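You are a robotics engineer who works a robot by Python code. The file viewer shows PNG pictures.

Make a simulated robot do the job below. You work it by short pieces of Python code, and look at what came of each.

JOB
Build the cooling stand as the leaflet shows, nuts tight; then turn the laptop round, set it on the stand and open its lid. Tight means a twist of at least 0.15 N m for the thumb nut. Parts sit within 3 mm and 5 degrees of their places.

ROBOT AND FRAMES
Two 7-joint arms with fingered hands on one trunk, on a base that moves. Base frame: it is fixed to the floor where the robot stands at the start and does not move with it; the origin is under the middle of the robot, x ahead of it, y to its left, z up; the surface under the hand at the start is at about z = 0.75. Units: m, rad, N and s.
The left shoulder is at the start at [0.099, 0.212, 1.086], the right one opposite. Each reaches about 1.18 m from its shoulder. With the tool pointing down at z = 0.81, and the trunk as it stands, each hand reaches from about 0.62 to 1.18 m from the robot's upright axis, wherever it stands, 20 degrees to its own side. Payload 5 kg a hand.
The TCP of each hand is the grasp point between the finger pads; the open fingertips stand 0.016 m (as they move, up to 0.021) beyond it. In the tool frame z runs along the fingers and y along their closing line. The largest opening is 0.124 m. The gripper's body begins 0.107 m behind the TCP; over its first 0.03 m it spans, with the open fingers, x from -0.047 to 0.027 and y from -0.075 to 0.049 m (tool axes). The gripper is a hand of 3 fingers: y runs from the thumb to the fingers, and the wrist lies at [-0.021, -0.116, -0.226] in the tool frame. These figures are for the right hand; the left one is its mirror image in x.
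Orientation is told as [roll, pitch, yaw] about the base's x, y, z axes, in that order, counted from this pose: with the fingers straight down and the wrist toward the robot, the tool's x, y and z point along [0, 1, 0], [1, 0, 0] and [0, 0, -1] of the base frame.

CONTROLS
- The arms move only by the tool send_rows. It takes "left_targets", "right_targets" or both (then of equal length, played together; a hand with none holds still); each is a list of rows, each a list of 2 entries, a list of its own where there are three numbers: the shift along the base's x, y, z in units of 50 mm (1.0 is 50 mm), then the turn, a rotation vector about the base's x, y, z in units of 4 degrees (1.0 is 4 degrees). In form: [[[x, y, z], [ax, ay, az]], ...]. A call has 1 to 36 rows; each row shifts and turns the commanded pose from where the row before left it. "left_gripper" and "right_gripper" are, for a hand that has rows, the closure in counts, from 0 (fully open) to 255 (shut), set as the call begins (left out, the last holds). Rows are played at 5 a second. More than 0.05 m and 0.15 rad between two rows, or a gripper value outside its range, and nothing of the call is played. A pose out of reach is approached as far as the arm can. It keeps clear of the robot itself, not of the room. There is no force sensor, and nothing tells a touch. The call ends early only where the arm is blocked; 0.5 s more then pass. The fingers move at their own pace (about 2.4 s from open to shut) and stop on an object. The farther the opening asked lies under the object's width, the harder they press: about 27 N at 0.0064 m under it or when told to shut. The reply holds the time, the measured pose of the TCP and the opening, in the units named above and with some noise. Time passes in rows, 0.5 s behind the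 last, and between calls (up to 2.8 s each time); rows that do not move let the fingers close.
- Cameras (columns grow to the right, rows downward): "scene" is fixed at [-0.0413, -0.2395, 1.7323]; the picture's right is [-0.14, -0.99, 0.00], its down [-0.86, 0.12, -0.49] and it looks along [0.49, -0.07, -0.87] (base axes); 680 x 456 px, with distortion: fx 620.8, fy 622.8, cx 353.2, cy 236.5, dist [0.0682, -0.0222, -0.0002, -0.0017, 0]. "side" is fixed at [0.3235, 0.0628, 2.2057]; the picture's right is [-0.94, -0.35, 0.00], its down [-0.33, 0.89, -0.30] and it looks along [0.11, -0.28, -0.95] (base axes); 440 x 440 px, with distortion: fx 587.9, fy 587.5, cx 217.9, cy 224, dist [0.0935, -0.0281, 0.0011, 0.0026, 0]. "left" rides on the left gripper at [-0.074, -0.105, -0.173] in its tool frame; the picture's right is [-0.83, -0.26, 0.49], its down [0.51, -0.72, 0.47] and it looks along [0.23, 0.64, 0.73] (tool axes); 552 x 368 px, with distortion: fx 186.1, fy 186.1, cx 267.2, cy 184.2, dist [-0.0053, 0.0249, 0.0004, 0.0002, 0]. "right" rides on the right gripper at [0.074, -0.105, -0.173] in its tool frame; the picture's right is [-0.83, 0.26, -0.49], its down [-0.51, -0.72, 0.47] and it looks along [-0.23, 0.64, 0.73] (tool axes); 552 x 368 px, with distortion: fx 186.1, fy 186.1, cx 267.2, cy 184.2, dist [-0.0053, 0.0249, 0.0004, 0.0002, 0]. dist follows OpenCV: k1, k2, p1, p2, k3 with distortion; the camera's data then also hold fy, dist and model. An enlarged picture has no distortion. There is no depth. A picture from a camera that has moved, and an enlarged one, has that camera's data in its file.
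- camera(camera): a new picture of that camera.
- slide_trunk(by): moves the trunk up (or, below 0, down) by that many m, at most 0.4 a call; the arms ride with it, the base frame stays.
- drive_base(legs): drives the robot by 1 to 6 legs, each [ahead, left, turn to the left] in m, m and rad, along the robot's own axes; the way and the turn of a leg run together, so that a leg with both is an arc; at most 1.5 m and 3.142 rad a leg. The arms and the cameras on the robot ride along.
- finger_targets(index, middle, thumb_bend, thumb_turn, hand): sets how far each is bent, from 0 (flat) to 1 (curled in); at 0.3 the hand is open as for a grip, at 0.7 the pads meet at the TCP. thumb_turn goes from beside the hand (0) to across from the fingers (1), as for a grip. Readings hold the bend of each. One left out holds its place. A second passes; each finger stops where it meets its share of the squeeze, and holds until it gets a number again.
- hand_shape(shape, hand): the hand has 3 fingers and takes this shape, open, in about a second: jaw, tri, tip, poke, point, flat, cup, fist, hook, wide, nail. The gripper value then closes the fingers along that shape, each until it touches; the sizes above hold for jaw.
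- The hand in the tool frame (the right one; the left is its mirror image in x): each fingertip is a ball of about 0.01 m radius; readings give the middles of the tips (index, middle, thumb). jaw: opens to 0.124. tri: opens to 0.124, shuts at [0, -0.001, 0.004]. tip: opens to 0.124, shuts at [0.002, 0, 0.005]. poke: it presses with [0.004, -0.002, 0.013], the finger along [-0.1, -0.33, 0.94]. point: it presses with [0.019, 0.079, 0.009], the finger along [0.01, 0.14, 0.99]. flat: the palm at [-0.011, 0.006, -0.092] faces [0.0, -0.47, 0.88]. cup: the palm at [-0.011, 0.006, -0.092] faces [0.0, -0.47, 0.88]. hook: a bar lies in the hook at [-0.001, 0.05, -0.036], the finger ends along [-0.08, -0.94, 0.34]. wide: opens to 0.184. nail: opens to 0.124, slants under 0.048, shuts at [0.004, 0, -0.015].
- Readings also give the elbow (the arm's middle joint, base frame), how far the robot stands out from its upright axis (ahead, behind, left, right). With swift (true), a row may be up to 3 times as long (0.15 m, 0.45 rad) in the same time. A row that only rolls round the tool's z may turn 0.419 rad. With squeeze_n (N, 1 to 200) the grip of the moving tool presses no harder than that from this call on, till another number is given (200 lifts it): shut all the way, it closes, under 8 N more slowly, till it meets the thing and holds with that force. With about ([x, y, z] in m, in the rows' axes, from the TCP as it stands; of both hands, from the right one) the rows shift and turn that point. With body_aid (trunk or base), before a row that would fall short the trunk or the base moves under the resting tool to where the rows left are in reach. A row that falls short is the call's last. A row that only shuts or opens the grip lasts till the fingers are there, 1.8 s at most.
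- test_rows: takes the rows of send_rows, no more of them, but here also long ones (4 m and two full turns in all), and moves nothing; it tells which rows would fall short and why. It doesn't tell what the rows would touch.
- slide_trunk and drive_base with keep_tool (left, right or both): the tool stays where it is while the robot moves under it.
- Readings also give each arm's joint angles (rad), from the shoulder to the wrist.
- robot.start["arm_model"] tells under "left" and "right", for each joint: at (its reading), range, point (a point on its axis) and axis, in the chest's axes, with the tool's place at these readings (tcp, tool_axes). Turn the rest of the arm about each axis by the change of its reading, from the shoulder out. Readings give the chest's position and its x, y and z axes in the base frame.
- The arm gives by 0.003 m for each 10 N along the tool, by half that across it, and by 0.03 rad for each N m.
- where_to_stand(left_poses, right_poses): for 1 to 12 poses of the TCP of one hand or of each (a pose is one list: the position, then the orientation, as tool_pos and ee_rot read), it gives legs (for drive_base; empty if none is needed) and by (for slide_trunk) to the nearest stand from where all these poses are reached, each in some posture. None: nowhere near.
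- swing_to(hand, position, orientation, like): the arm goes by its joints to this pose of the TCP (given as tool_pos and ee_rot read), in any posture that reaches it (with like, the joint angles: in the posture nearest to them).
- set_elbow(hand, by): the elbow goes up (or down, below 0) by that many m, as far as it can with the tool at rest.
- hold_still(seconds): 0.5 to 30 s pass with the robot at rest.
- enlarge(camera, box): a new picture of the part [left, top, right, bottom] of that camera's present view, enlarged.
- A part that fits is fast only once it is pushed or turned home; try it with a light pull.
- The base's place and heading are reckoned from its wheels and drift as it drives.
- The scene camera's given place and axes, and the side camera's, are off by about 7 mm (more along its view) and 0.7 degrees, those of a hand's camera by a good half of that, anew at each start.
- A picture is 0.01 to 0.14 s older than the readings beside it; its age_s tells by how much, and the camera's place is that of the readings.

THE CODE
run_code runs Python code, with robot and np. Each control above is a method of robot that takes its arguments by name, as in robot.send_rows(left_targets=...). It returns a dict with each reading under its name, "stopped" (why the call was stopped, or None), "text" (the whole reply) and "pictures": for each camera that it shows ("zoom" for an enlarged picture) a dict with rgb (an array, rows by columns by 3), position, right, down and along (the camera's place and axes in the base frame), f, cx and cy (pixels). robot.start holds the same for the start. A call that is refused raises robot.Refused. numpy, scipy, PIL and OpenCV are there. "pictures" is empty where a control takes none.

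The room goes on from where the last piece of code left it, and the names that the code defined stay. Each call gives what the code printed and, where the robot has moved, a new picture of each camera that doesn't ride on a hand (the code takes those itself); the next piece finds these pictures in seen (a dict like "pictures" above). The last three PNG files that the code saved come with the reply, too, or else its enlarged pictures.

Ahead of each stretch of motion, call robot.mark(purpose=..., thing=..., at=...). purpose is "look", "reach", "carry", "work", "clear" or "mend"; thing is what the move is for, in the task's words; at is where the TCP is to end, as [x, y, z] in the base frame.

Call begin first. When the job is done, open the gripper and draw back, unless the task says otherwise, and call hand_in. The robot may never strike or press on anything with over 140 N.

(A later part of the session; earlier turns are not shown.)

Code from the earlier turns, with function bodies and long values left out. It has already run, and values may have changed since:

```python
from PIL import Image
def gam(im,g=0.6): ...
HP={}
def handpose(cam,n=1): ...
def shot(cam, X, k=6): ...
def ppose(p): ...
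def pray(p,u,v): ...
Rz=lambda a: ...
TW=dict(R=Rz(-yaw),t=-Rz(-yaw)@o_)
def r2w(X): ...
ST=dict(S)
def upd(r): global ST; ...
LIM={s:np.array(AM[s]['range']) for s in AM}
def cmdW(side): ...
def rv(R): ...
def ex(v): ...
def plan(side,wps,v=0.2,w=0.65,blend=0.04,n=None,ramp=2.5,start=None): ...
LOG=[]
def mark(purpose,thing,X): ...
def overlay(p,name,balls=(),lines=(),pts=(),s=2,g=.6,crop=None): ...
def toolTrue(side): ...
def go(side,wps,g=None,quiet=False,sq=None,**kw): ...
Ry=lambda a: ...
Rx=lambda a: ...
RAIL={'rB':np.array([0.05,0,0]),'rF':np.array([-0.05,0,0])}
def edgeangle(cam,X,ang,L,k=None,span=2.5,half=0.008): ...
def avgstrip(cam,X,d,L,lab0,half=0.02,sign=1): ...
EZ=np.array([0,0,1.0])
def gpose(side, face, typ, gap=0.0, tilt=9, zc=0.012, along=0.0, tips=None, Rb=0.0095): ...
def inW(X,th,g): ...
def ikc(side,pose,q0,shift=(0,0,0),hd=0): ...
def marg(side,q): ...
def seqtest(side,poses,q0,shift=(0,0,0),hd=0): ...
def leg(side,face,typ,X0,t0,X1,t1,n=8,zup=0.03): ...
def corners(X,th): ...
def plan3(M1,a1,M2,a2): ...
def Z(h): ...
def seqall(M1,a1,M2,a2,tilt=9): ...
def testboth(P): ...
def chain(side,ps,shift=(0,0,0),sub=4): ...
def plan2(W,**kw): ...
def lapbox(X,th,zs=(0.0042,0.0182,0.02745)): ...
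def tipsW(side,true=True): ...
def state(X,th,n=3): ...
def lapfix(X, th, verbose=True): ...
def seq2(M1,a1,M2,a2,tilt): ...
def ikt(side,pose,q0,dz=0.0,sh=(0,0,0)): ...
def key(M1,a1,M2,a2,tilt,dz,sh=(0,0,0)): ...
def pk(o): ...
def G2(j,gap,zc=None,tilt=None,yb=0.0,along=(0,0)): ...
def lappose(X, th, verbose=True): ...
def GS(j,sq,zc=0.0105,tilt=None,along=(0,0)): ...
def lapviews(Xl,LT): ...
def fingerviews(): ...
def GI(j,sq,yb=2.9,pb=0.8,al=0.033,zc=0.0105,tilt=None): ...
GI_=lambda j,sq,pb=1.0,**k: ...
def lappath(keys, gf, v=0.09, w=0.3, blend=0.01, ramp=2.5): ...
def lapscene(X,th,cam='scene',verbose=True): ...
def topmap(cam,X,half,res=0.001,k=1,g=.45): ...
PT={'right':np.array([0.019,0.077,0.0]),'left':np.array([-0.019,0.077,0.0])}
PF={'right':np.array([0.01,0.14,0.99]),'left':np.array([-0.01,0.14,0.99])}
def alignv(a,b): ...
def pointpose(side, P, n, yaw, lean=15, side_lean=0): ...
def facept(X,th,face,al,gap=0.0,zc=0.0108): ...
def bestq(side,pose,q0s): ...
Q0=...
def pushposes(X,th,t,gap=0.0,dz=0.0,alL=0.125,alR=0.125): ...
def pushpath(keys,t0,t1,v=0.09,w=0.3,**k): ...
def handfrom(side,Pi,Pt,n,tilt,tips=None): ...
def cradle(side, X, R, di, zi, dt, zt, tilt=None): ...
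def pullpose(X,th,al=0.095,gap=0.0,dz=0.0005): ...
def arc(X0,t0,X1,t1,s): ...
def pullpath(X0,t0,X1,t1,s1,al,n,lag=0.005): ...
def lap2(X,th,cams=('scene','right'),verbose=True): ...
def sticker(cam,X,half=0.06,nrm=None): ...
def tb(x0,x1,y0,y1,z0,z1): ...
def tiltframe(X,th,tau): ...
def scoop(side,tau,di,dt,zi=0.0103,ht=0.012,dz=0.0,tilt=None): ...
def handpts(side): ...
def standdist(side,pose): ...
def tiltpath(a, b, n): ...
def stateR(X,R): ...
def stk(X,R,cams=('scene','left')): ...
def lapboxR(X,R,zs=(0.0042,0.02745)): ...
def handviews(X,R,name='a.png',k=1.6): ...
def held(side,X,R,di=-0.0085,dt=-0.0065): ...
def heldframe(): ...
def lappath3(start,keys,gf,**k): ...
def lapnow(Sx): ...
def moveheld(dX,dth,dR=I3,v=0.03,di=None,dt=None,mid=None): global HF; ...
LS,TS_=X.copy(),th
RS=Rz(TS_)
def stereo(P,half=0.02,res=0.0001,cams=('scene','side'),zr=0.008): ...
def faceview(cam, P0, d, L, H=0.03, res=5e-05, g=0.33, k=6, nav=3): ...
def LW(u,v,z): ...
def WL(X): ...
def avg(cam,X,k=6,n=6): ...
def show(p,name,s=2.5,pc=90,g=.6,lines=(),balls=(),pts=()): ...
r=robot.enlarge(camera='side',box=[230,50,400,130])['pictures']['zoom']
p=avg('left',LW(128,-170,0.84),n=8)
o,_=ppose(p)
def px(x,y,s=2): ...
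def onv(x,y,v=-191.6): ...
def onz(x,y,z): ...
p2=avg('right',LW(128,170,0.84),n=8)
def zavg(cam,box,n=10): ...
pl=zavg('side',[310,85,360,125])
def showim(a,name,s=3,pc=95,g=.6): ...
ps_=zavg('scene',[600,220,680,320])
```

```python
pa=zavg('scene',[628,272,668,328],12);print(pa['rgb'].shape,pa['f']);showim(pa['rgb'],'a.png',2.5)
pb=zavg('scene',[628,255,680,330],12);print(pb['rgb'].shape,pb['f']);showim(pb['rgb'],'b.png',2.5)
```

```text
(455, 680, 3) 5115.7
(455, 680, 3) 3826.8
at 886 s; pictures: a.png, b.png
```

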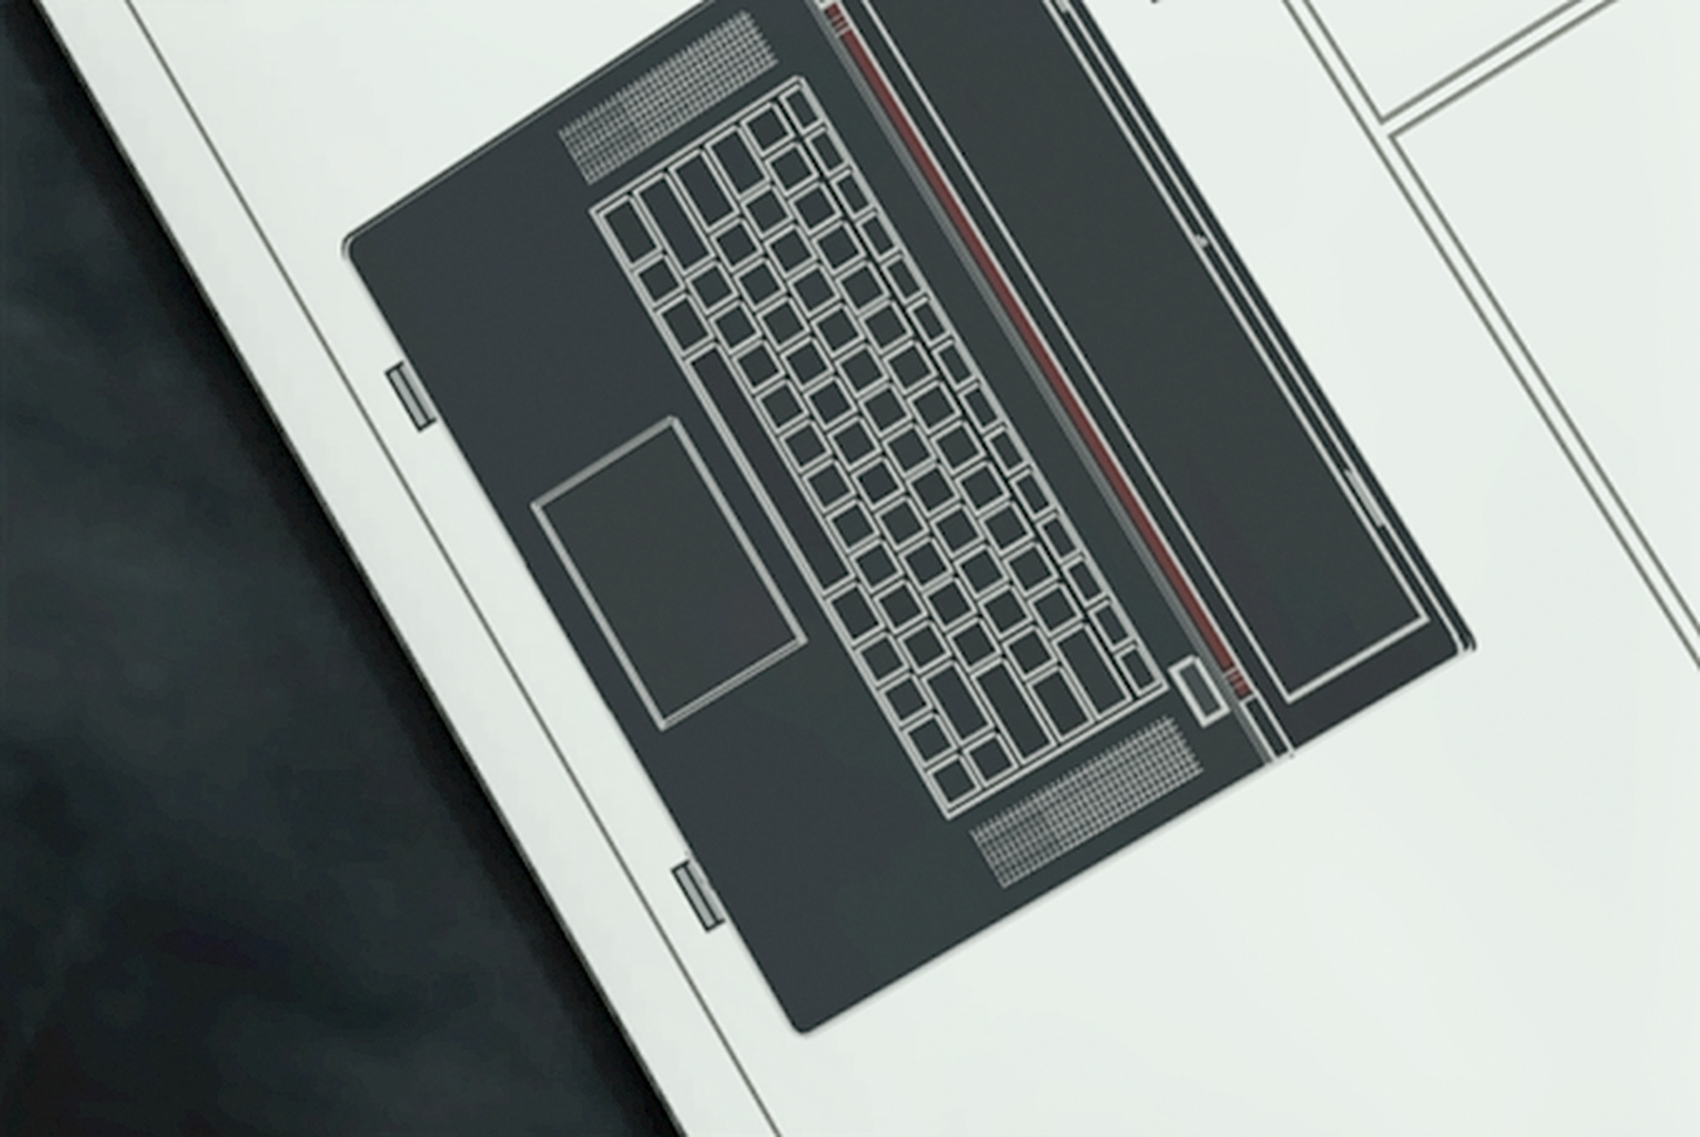

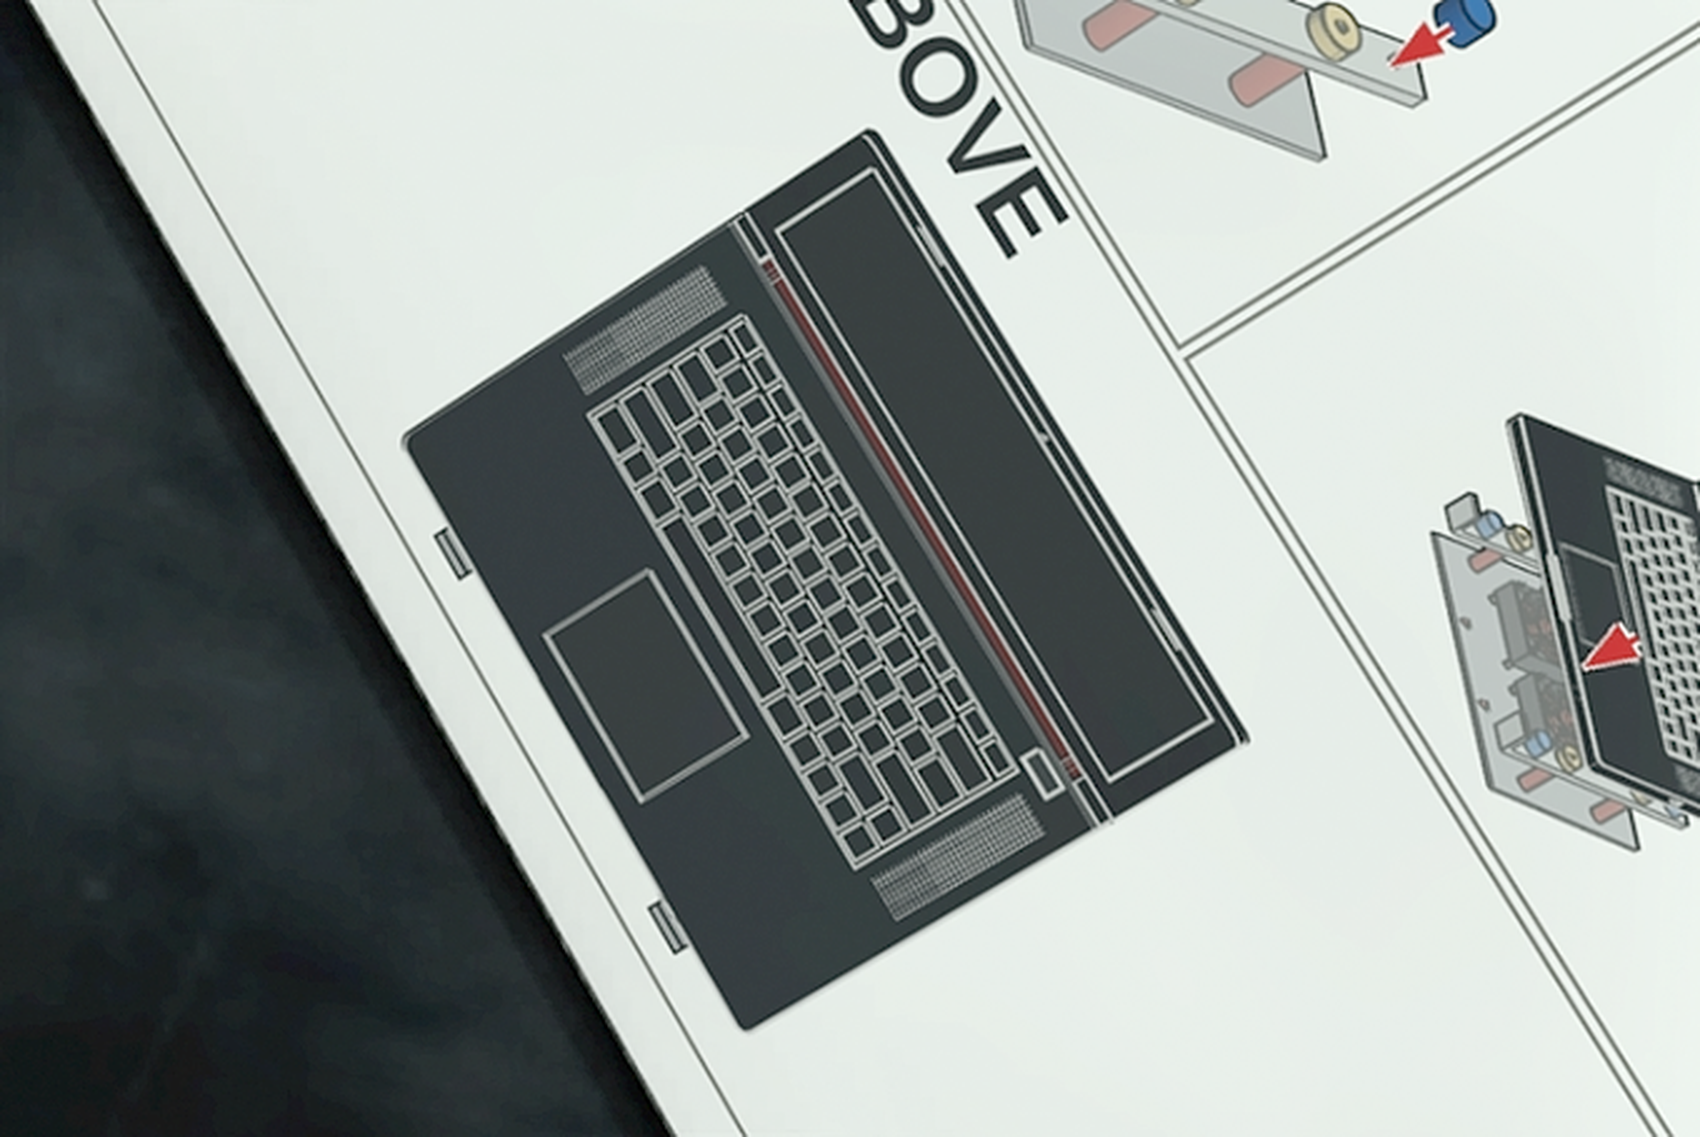

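```python
import cv2
from scipy.optimize import least_squares
from scipy.ndimage import map_coordinates
uv=(np.array([[397,437],[745,1037],[1253,742],[873,123]])+.5)/2.5-.5
def model(x,Q):
    R_=ex(x[:3]);P_=np.c_[Q,np.zeros(len(Q))]@R_.T+x[3:6];return np.c_[P_[:,0]/P_[:,2]*pb['f']+pb['cx'],P_[:,1]/P_[:,2]*pb['f']+pb['cy']]
def Qs(h): return np.array([[-191.6,0],[191.6,0],[191.6,h],[-191.6,h]])
best=None
for a in np.linspace(-2,2,9):
  for b in(-1,1):
    x0=np.r_[rv(Rz(1.0)@Rx(np.pi+b*0.4)@Ry(a*0.2)),1800,400,4500,345]
    r_=least_squares(lambda x:(model(x,Qs(x[6]))-uv).ravel(),x0)
    if best is None or r_.cost<best.cost: best=r_
print(best.cost,best.x)
x=best.x
def rect(x0,x1,y0,y1,res):
    gx,gy=np.meshgrid(np.arange(x0,x1,res),np.arange(y1,y0,-res));q=model(x,np.c_[gx.ravel(),gy.ravel()])
    return np.stack([map_coordinates(pb['rgb'][...,c],[q[:,1],q[:,0]],order=3).reshape(gx.shape) for c in range(3)],-1)
im=rect(-210,210,-25,370,0.4);showim(im,'a.png',1)
im=rect(-150,150,-20,15,0.17);showim(im,'b.png',1)
for x0,x1 in((-130,-110),(110,130),(-90,-60),(60,90),(-15,15)):
    pr=rect(x0,x1,-16,6,0.5).mean((1,2));print(x0,' '.join('%d'%a for a in pr))
print(np.arange(6,-16,-.5))
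pc=zavg('scene',[560,170,630,220],10);showim(pc['rgb'],'c.png',2)
```

```text
0.028257819897174782 [  -2.1211   -1.1311    1.1422 2415.7735  572.0954 5407.2146  349.1766]
-130 13 13 13 14 13 11 7 5 8 20 40 63 83 93 93 86 78 72 66 56 41 24 13 12 23 41 60 74 80 79 70 55 37 21 16 26 49 79 107 124 130 128 123 119
110 13 13 13 13 13 13 12 8 6 7 15 31 53 73 86 90 86 79 74 69 60 46 28 14 10 19 36 55 70 78 80 75 62 44 25 14 18 38 69 99 121 130 129 124
-90 13 13 13 14 13 11 7 5 7 16 33 55 77 95 106 111 114 116 119 120 120 120 119 119 119 119 119 119 119 119 119 119 119 119 119 119 119 119 119 119 119 119 119 119
60 13 13 13 13 13 13 11 7 5 8 18 36 59 80 97 106 111 114 117 119 120 120 120 119 119 119 119 119 119 119 119 119 119 119 119 119 119 119 119 119 119 119 119 119
-15 13 13 13 13 13 13 12 9 5 5 12 27 49 73 95 109 116 119 119 120 120 120 120 119 119 119 119 119 119 119 119 119 119 119 119 119 119 119 119 119 119 119 119 119
[  6.    5.5   5.    4.5   4.    3.5   3.    2.5   2.    1.5   1.    0.5   0.   -0.5  -1.   -1.5  -2.   -2.5  -3.   -3.5  -4.   -4.5  -5.   -5.5  -6.   -6.5
  -7.   -7.5  -8.   -8.5  -9.   -9.5 -10.  -10.5 -11.  -11.5 -12.  -12.5 -13.  -13.5 -14.  -14.5 -15.  -15.5]
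at 889 s; pictures: a.png, b.png, c.png
```

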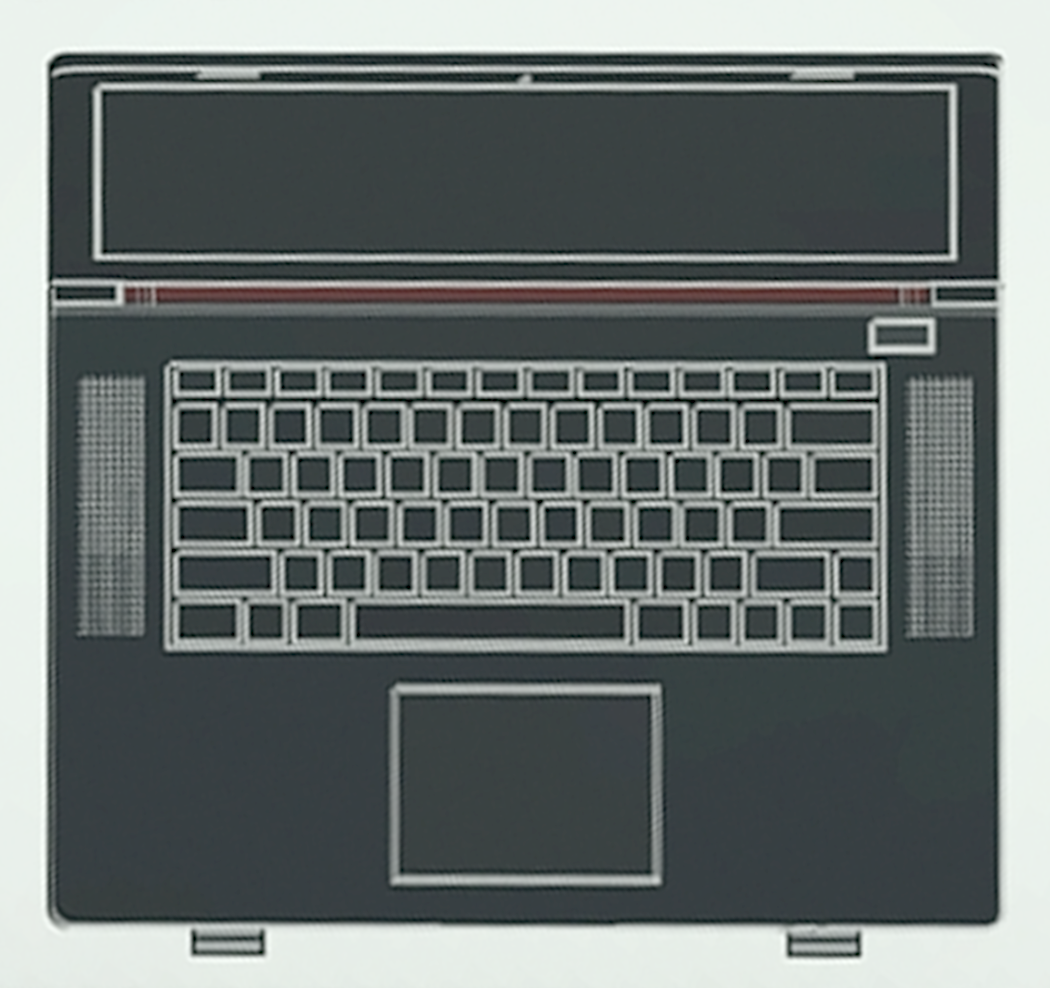

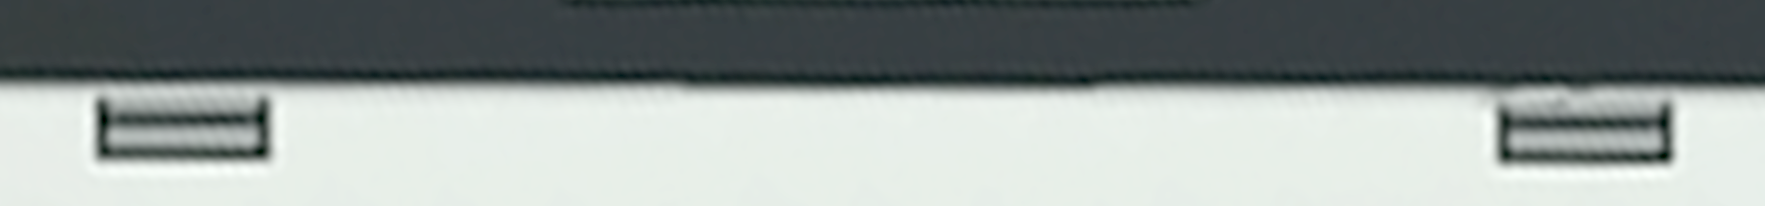

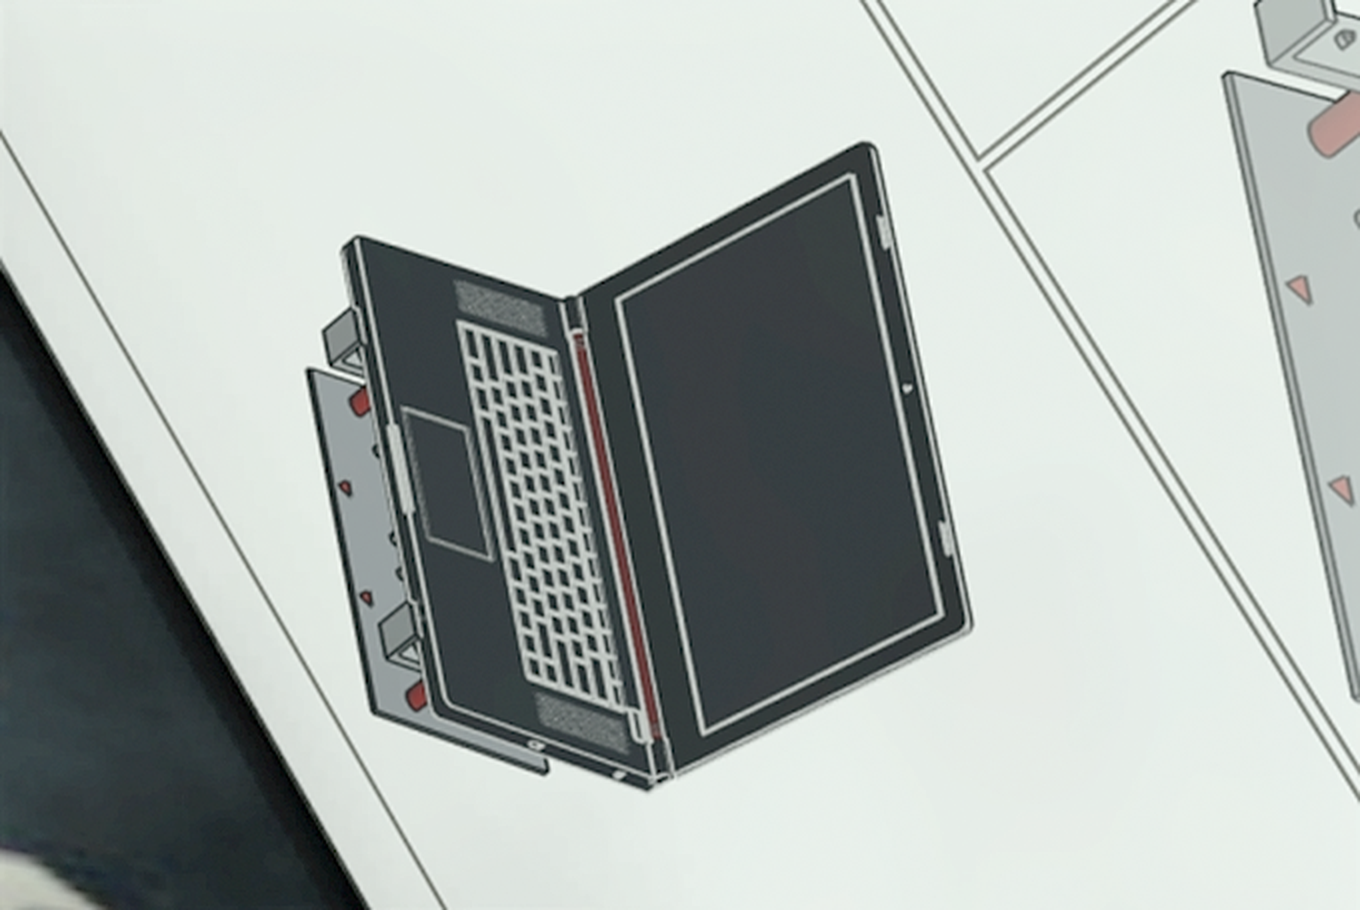

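```python
def onv(p,x,y,v,s=3):
    o,d=pray(p,(x+.5)/s-.5,(y+.5)/s-.5);a=WL(o);dd=d@RS;t=(v-a[1])/dd[1];return (a+t*dd).round(1)
def onz(p,x,y,z,s=3):
    o,d=pray(p,(x+.5)/s-.5,(y+.5)/s-.5);a=WL(o);dd=d@RS;t=(z-a[2])/dd[2];return (a+t*dd).round(1)
for v in(-134,-135,-133):
  print(v,[onv(p,*q,v).tolist() for q in [(1475,680),(1552,802),(1062,930),(1135,1047),(1138,865),(1020,662),(1055,922)]])
print('base',[onz(p,*q,z).tolist() for q in [(600,737),(910,683)] for z in(822.5,824)])
for v in(134,135):
  print(v,[onv(p2,*q,v).tolist() for q in [(310,538),(225,660),(715,755),(650,872),(640,700)]])
print('base',[onz(p2,*q,z).tolist() for q in [(1090,738),(1250,800)] for z in(822.5,824)])
print('base side',onv(p2,1656,365,191.6),onv(p2,1510,660,191.6),'lid',onv(p2,1605,0,191.6),onv(p2,1300,545,191.6))
print('lid',[onz(p2,*q,841.8).tolist() for q in [(0,342),(500,540),(980,733)]])
print(RAIL if not isinstance(RAIL,np.ndarray) or RAIL.size<50 else RAIL.shape)
```

```text
-134 [[135.0, -134.0, 832.3], [140.1, -134.0, 832.1], [134.9, -134.0, 800.2], [140.4, -134.0, 800.6], [134.3, -134.0, 807.4], [124.6, -134.0, 807.5], [134.5, -134.0, 800.0]]
-135 [[135.2, -135.0, 833.3], [140.2, -135.0, 833.0], [135.2, -135.0, 801.3], [140.6, -135.0, 801.8], [134.5, -135.0, 808.5], [124.8, -135.0, 808.5], [134.7, -135.0, 801.1]]
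-133 [[134.8, -133.0, 831.4], [139.9, -133.0, 831.2], [134.7, -133.0, 799.0], [140.3, -133.0, 799.5], [134.1, -133.0, 806.3], [124.3, -133.0, 806.4], [134.3, -133.0, 798.9]]
base [[128.3, -171.6, 822.5], [128.7, -172.8, 824.0], [128.5, -154.3, 822.5], [128.8, -155.6, 824.0]]
134 [[132.8, 134.0, 829.3], [138.1, 134.0, 829.0], [132.8, 134.0, 796.9], [138.2, 134.0, 796.2], [132.3, 134.0, 804.1]]
135 [[132.9, 135.0, 830.3], [138.1, 135.0, 830.0], [132.8, 135.0, 798.0], [138.2, 135.0, 797.3], [132.3, 135.0, 805.3]]
base [[128.7, 173.6, 822.5], [128.8, 174.7, 824.0], [128.7, 182.7, 822.5], [128.8, 183.7, 824.0]]
base side [107.9 191.6 823.3] [120.7 191.6 822.9] lid [ 98.6 191.6 841.3] [122.  191.6 841.2]
lid [[131.3, 123.7, 841.8], [131.4, 156.0, 841.8], [131.5, 183.0, 841.8]]
{'rB': array([0.05, 0.  , 0.  ]), 'rF': array([-0.05,  0.  ,  0.  ])}
at 889 s; pictures: none, as the robot has not moved
```

```python
seen_=[]
for c,s in LOG:
    k=tuple(np.round(s.get('robot x, y, heading',[0,0,0]),2))
    if not seen_ or seen_[-1]!=k: seen_.append(k)
for k in seen_: print(k, r2w(np.array([k[0],k[1],0])).round(3), round(np.degrees(k[2])+np.degrees(np.arctan2(TW['R'][1,0],TW['R'][0,0])),1))
print(TW)
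print(LIM,Q0)
```

```text
(np.float64(-0.16), np.float64(0.06), np.float64(-0.35)) [-0.617  0.053 -0.004] 0.3
{'R': array([[ 0.9375, -0.3479, -0.0019],
       [ 0.3479,  0.9375,  0.0005],
       [ 0.0016, -0.0011,  1.    ]]), 't': array([-0.4462,  0.0524, -0.0037])}
{'left': array([[-1.1519,  2.9671],
       [-0.4014,  2.5656],
       [-2.5656,  2.5656],
       [ 0.0349,  2.5133],
       [-2.8623,  2.8623],
       [-2.0071,  2.0071],
       [-3.002 ,  3.002 ]]), 'right': array([[-1.1519,  2.9671],
       [-0.4014,  2.5656],
       [-2.5656,  2.5656],
       [ 0.0349,  2.5133],
       [-2.8623,  2.8623],
       [-2.0071,  2.0071],
       [-3.002 ,  3.002 ]])} {'right': [array([ 1.564,  0.155, -1.351,  0.78 ,  1.82 , -0.873, -0.361]), [1.35, 0.0, -1.48, 1.42, 0.32, -1.8, 2.2], [1.34, 1.17, -1.38, 2.11, 0.58, -0.94, 1.3]], 'left': [array([ 0.494,  1.491, -0.773,  2.183,  0.159, -0.89 ,  2.258]), [1.28, 0.69, -0.79, 0.84, 1.6, -1.09, -0.88], [1.285, 1.333, -1.157, 1.908, 1.627, -0.785, -0.48]]}
at 889 s; pictures: none, as the robot has not moved
```

```python
HU,HZ=-124.0,842.5
def lidpt(a,b,th,v):   # mm in the lid's frame, th in degrees
    t=np.radians(th);return LW(HU+a*np.cos(t)-b*np.sin(t),v,(HZ+a*np.sin(t)+b*np.cos(t))/1000)
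FW=RS@[-1,0,0.];LF=RS@[0,-1,0.]   # forward (to the hinge), left
def ptR(beta,gam_,roll,fin=PF['right']):
    b,g=np.radians([beta,gam_]);f=(FW*np.sin(b)+LF*np.cos(b))*np.cos(g)-EZ*np.sin(g)
    up=EZ-f*(f@EZ);up/=np.linalg.norm(up);y=np.cross(f,up);r=np.radians(roll)
    y2=y*np.cos(r)+up*np.sin(r);x2=np.cross(y2,f)
    ft=fin/np.linalg.norm(fin);yt=np.array([0,1.,0]);yt-=ft*(ft@yt);yt/=np.linalg.norm(yt)
    return np.c_[x2,y2,f]@np.c_[np.cross(yt,ft),yt,ft].T
def ppose_(P,R,tip=PT['right']): return np.array(P)-R@tip,R
WR=np.array([-0.021,-0.116,-0.226]);TB=np.array([0,-0.072,0.002])
def trial(name,v,Rs,tip):
    ths=[0,20,45,70,90,110]
    ps=[(cmdW('right')[0]+RS@[0.12,0.03,0.04],cmdW('right')[1]),ppose_(LW(190,v,0.835),Rs[0],tip)]+[ppose_(lidpt(250 if t else 262,-10,t,v),R,tip) for t,R in zip(ths,Rs)]
    r=testboth({'right':ps});print(name,r['text'][:600])
    for p_,(e,q) in zip(ps,chain('right',ps)): w=p_[0]+p_[1]@WR;print('   ',w.round(2),'%.2f'%np.linalg.norm(w-[-0.52,-0.156,1.28]),'%.3f'%e,q.round(2))
trial('P15',60,[ptR(20,10,r) for r in(10,25,40,40,20,0)],PT['right'])
trial('T',30,[ptR(30,15,r,np.array([0,0,1.])) for r in(70,70,60,50,50,50)],TB)
print(cmdW('right')[1].round(2),ptR(20,10,10).round(2))
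```

```text
P15 right hand would fall short: row 2 (row 2: the arm can't take that pose from this posture; short by 0.231 m and 0.628 rad; another posture of the arm reaches the last pose; with body_aid the robot looks for a place from which the rows are in reach)
right fingertips at the last pose, as now bent (base frame): [[0.571, -0.329, 1.066], [0.475, -0.342, 1.067], [0.45, -0.256, 1.071]]
    [-0.25 -0.43  0.99] 0.48 0.000 [ 1.59  1.57 -1.95  2.14  0.3   0.04  1.73]
    [-0.41 -0.26  0.81] 0.49 0.000 [ 0.79  1.22 -1.65  2.15  1.36  0.79  0.58]
    [-0.35 -0.26  0.81] 0.51 0.000 [ 0.66  1.18 -1.4   2.1   1.34  0.66  0.66]
    [-0.31 -0.27  0.86] 0.48 0.000 [ 0.64  1.23 -1.24  2.15  1.21  0.62  0.61]
    [-0.23 -0.29  0.93] 0.48 0.000 [ 0.75  1.24 -1.11  2.15  1.07  0.54  0.66]
    [-0.14 -0.28  0.99] 0.49 0.000 [ 0.91  1.18 -1.04  2.08  1.05  0.38  0.83]
    [-0.09 -0.26  1.05] 0.50 0.000 [ 0.72  0.95 -0.57  2.06  1.26 -0.13  0.89]
    [-0.02 -0.24  1.09] 0.54 0.000 [ 0.8   0.72 -0.43  1.95  1.12 -0.53  1.24]
T right hand would fall short: row 2 (row 2: the arm can't take that pose from this posture; short by 0.228 m and 1.082 rad; another posture of the arm reaches the last pose; with body_aid the robot looks for a place from which the rows are in reach)
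right fingertips at the last pose, as now bent (base frame): [[0.67, -0.355, 1.19], [0.588, -0.374, 1.142], [0.588, -0.304, 1.086]]
    [-0.25 -0.43  0.99] 0.48 0.000 [ 1.59  1.57 -1.95  2.14  0.3   0.04  1.73]
    [-0.29 -0.24  0.85] 0.50 0.000 [ 0.97  1.15 -1.59  2.11  1.09  0.94 -0.04]
    [-0.24 -0.24  0.84] 0.53 0.000 [ 0.88  1.1  -1.38  2.02  1.04  0.84  0.08]
    [-0.21 -0.24  0.93] 0.47 0.000 [ 0.86  1.15 -1.21  2.15  1.13  0.68  0.07]
    [-0.17 -0.23  1.02] 0.44 0.000 [ 0.9   1.14 -1.    2.21  1.51  0.47  0.  ]
    [-0.08 -0.23  1.09] 0.48 0.000 [ 1.08  1.06 -0.97  2.11  1.98  0.34 -0.19]
    [ 0.   -0.23  1.11] 0.55 0.000 [ 1.24  0.95 -1.02  1.91  1.9   0.25 -0.06]
    [ 0.09 -0.22  1.09] 0.64 0.000 [ 1.29  0.81 -1.    1.65  1.35  0.17  0.47]
[[-0.07  1.    0.01]
 [ 0.73  0.05  0.68]
 [ 0.68  0.05 -0.74]] [[-0.11  0.98  0.18]
 [ 0.23 -0.16  0.96]
 [ 0.97  0.15 -0.21]]
at 891 s; pictures: scene, side
```

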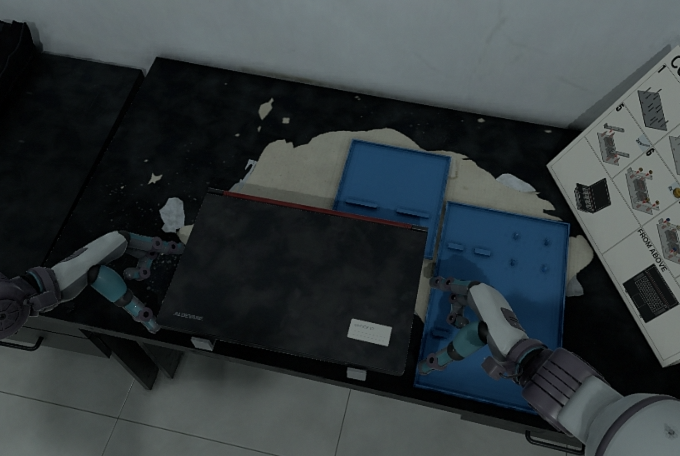

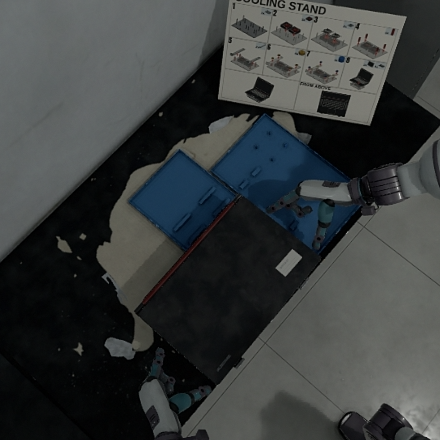

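```python
SH=np.array([-0.52,-0.156,1.28])
def wd(p): return np.linalg.norm(p[0]+p[1]@WR-SH)
c0=cmdW('right');print(wd(c0))
def tst(ps,name=''):
    r=testboth({'right':ps});print(name,r['text'].split('\n')[0][:420]);print('   ',' '.join('%.2f'%wd(p) for p in ps))
for v,be,ga,ro in [(60,20,10,10),(70,15,10,20),(70,15,5,30),(70,10,15,30)]:
    R0_=ptR(be,ga,ro)
    wps=[(c0[0]+RS@[0.03,0.05,0.0],c0[1]),ppose_(LW(150,260,0.84),ptR(5,25,ro/2)),ppose_(LW(175,v+40,0.84),R0_),ppose_(LW(140,v,0.833),R0_)]
    ps=plan('right',wps,n=20)+[ppose_(lidpt(250,-10,t,v),ptR(be,ga,r)) for t,r in zip([10,20,32,45,57,70,80,90,100,110],[ro+5,ro+10,40,42,42,40,30,20,10,0])]
    tst(ps,str((v,be,ga,ro)))
```

```text
0.5653244056802063
(60, 20, 10, 10) every row is in reach
    0.57 0.57 0.57 0.56 0.56 0.56 0.56 0.56 0.55 0.55 0.54 0.53 0.52 0.51 0.50 0.50 0.50 0.50 0.50 0.51 0.49 0.47 0.49 0.48 0.48 0.49 0.49 0.50 0.52 0.54
(70, 15, 10, 20) every row is in reach
    0.57 0.57 0.57 0.57 0.56 0.56 0.56 0.56 0.57 0.56 0.56 0.55 0.55 0.54 0.54 0.54 0.54 0.54 0.55 0.55 0.53 0.51 0.51 0.50 0.50 0.52 0.52 0.52 0.54 0.56
(70, 15, 5, 30) every row is in reach
    0.57 0.57 0.57 0.57 0.57 0.57 0.57 0.57 0.58 0.58 0.58 0.58 0.57 0.58 0.58 0.58 0.59 0.59 0.59 0.59 0.58 0.56 0.53 0.52 0.52 0.53 0.53 0.53 0.55 0.57
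(70, 10, 15, 30) every row is in reach
    0.57 0.57 0.57 0.57 0.57 0.57 0.57 0.57 0.58 0.58 0.58 0.57 0.57 0.56 0.56 0.56 0.56 0.56 0.57 0.57 0.55 0.53 0.51 0.50 0.51 0.53 0.53 0.53 0.55 0.58
at 894 s; pictures: scene, side
```

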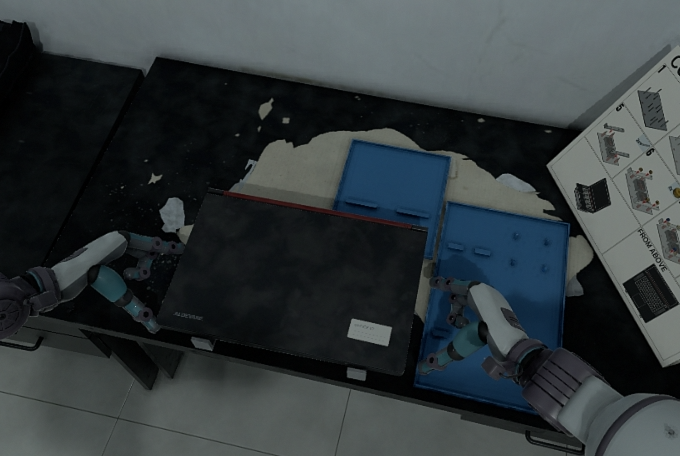

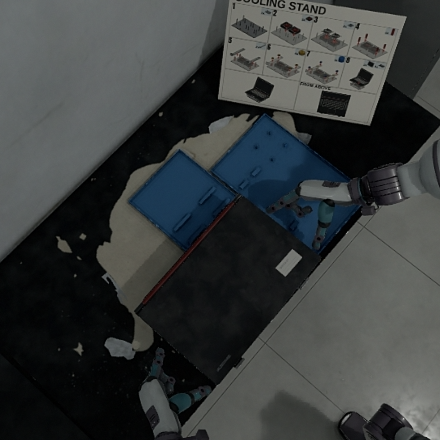

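```python
handpose('right');T_,R_=toolTrue('right');print('point tip now',WL(T_+R_@PT['right']).round(1))
def boxd(Q,lo,hi): return np.linalg.norm(np.maximum(0,np.maximum(np.array(lo)-Q,Q-np.array(hi))),axis=-1)
def handpts(p):
    f=PF['right']/np.linalg.norm(PF['right'])
    L=[(PT['right']-f*s,0.0095+min(s,0.08)*0.05) for s in np.arange(0,0.111,0.01)]
    L+=[(np.array(a),r) for a,r in [((-0.016,0.05,-0.09),0.02),((-0.016,0.04,-0.045),0.015),((-0.013,0,-0.05),0.013),((0,-0.045,-0.04),0.018),((0.015,-0.01,-0.03),0.015),((-0.005,0,-0.13),0.04),((-0.021,-0.07,-0.19),0.05),((-0.021,-0.116,-0.226),0.055),((0.074,-0.105,-0.173),0.035)]]
    return np.array([WL(p[0]+p[1]@a) for a,r in L]),np.array([r for a,r in L])*1000
def clr(p):
    Q,r=handpts(p)
    return [(boxd(Q,lo,hi)-r).min() for lo,hi in [((-130,-191.6,822),(131.4,191.6,847.5)),((-100,105,796),(138.5,135,831)),((-500,-700,600),(152,700,758))]]
V0,BE,GA,RO=35,20,10,20
RP=ptR(BE,GA,RO);c0=cmdW('right')
wps=[ppose_(LW(-10,240,0.822),ptR(-4,42,3)),ppose_(LW(165,235,0.845),ptR(5,25,RO/2),)+(0.07,),ppose_(LW(175,V0+40,0.842),RP),ppose_(LW(146,V0,0.832),RP)]
ps=plan('right',wps);print(len(ps))
for p_ in ps: print(WL(p_[0]+p_[1]@PT['right']).round(0),np.round(clr(p_),0),'%.2f'%wd(p_))
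tst(ps[::2]+[ps[-1]]+[ppose_(lidpt(248,-10,t,V0),ptR(BE,GA,r)) for t,r in zip([10,20,32,45,57,70,80,90,100,110],[27,35,42,45,45,40,32,24,16,10])])
```

```text
point tip now [-49.8 205.3 820.4]
14
[-44. 210. 820.] [ 9. 65. 52.] 0.57
[-30. 223. 821.] [22. 78. 53.] 0.59
[  2. 237. 824.] [36. 92. 56.] 0.60
[ 39. 238. 829.] [37. 94. 57.] 0.58
[ 76. 237. 834.] [36. 93. 57.] 0.57
[113. 235. 839.] [34. 91. 57.] 0.56
[146. 221. 843.] [24. 78. 60.] 0.54
[164. 194. 845.] [23. 56. 65.] 0.53
[169. 162. 844.] [28. 33. 65.] 0.52
[171. 129. 844.] [30. 25. 64.] 0.52
[173.  97. 843.] [32. 27. 62.] 0.52
[166.  64. 839.] [25. 31. 53.] 0.52
[152.  43. 834.] [11. 24. 40.] 0.53
[146.  35. 832.] [ 5. 21. 35.] 0.53
 every row is in reach
    0.57 0.60 0.57 0.54 0.52 0.52 0.53 0.53 0.52 0.50 0.49 0.48 0.49 0.49 0.49 0.51 0.52 0.55
at 896 s; pictures: scene, side
```

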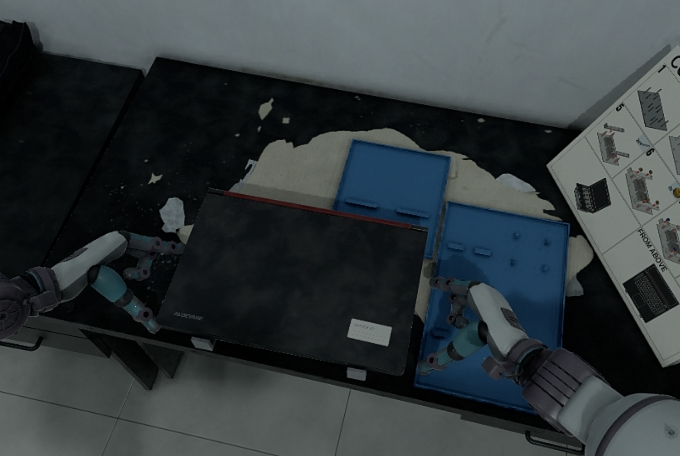

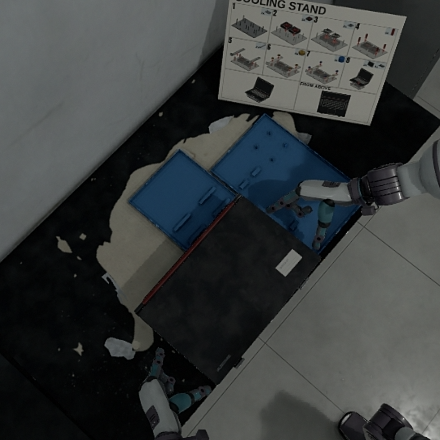

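```python
THING='laptop lid'
Pend=ppose_(LW(147,V0,0.832),RP)
mark('reach',THING,Pend[0])
go('right',[ppose_(LW(-10,236,0.822),ptR(-4,42,3)),ppose_(LW(165,225,0.845),ptR(5,25,RO/2))],sq=200,quiet=True)
r=upd(robot.hand_shape(shape='point',hand='right'));print(r['stopped'],ST['right_fingertips'],ST['right_bend'])
go('right',[ppose_(LW(175,V0+50,0.842),RP),Pend])
handpose('right');handpose('left')
def tipR(): 
    if 'right' not in HP: handpose('right')
    return tipsW('right')[0]
B=tipR();print(WL(B).round(1),ST['right_fingertips'])
T_,R_=toolTrue('right');c=cmdW('right');print('defl',((T_-c[0])@RS*1000).round(1))
def lidlines(th=0,vs=(-181,181)):
    L=[np.array([lidpt(255.4,b,th,v) for v in np.linspace(*vs,12)]) for b in(-0.7,4.7)]
    L+=[np.array([LW(128.7,v,z) for v in np.linspace(*vs,12)]) for z in(0.823,0.840)]
    return L
show(avg('right',B,3,4),'a.png',s=2.5,lines=lidlines(),balls=[(B,0.0095)])
show(avg('left',B,6,4),'b.png',s=2.5,lines=lidlines(),balls=[(B,0.0095)])
show(avg('scene',B,6,4),'c.png',s=2,lines=lidlines(),balls=[(B,0.0095)])
```

```text
None [[0.0193, 0.0824, -0.0026], [-0.014, -0.0084, -0.0673], [0.0242, 0.0536, -0.0309]] [0.26, 0.98, 0.84, 0.66]
t 901.9
right W [-205.9  -36.2  794.4] rpy [ 76.1 -17.5  -7.2] err [-0.7 -1.9  3.8] [ 0.09  0.47 -0.25] w 0.0 q [1.19, 1.086, -2.053, 2.059, 1.431, 0.96, 0.478]
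[145.2  36.4 831.6] [[0.0176, 0.0784, 0.0004], [-0.0139, -0.0089, -0.0688], [0.023, 0.0374, -0.0334]]
defl [0.2 0.7 1.2]
at 905 s; pictures: scene, side, a.png, b.png, c.png
```

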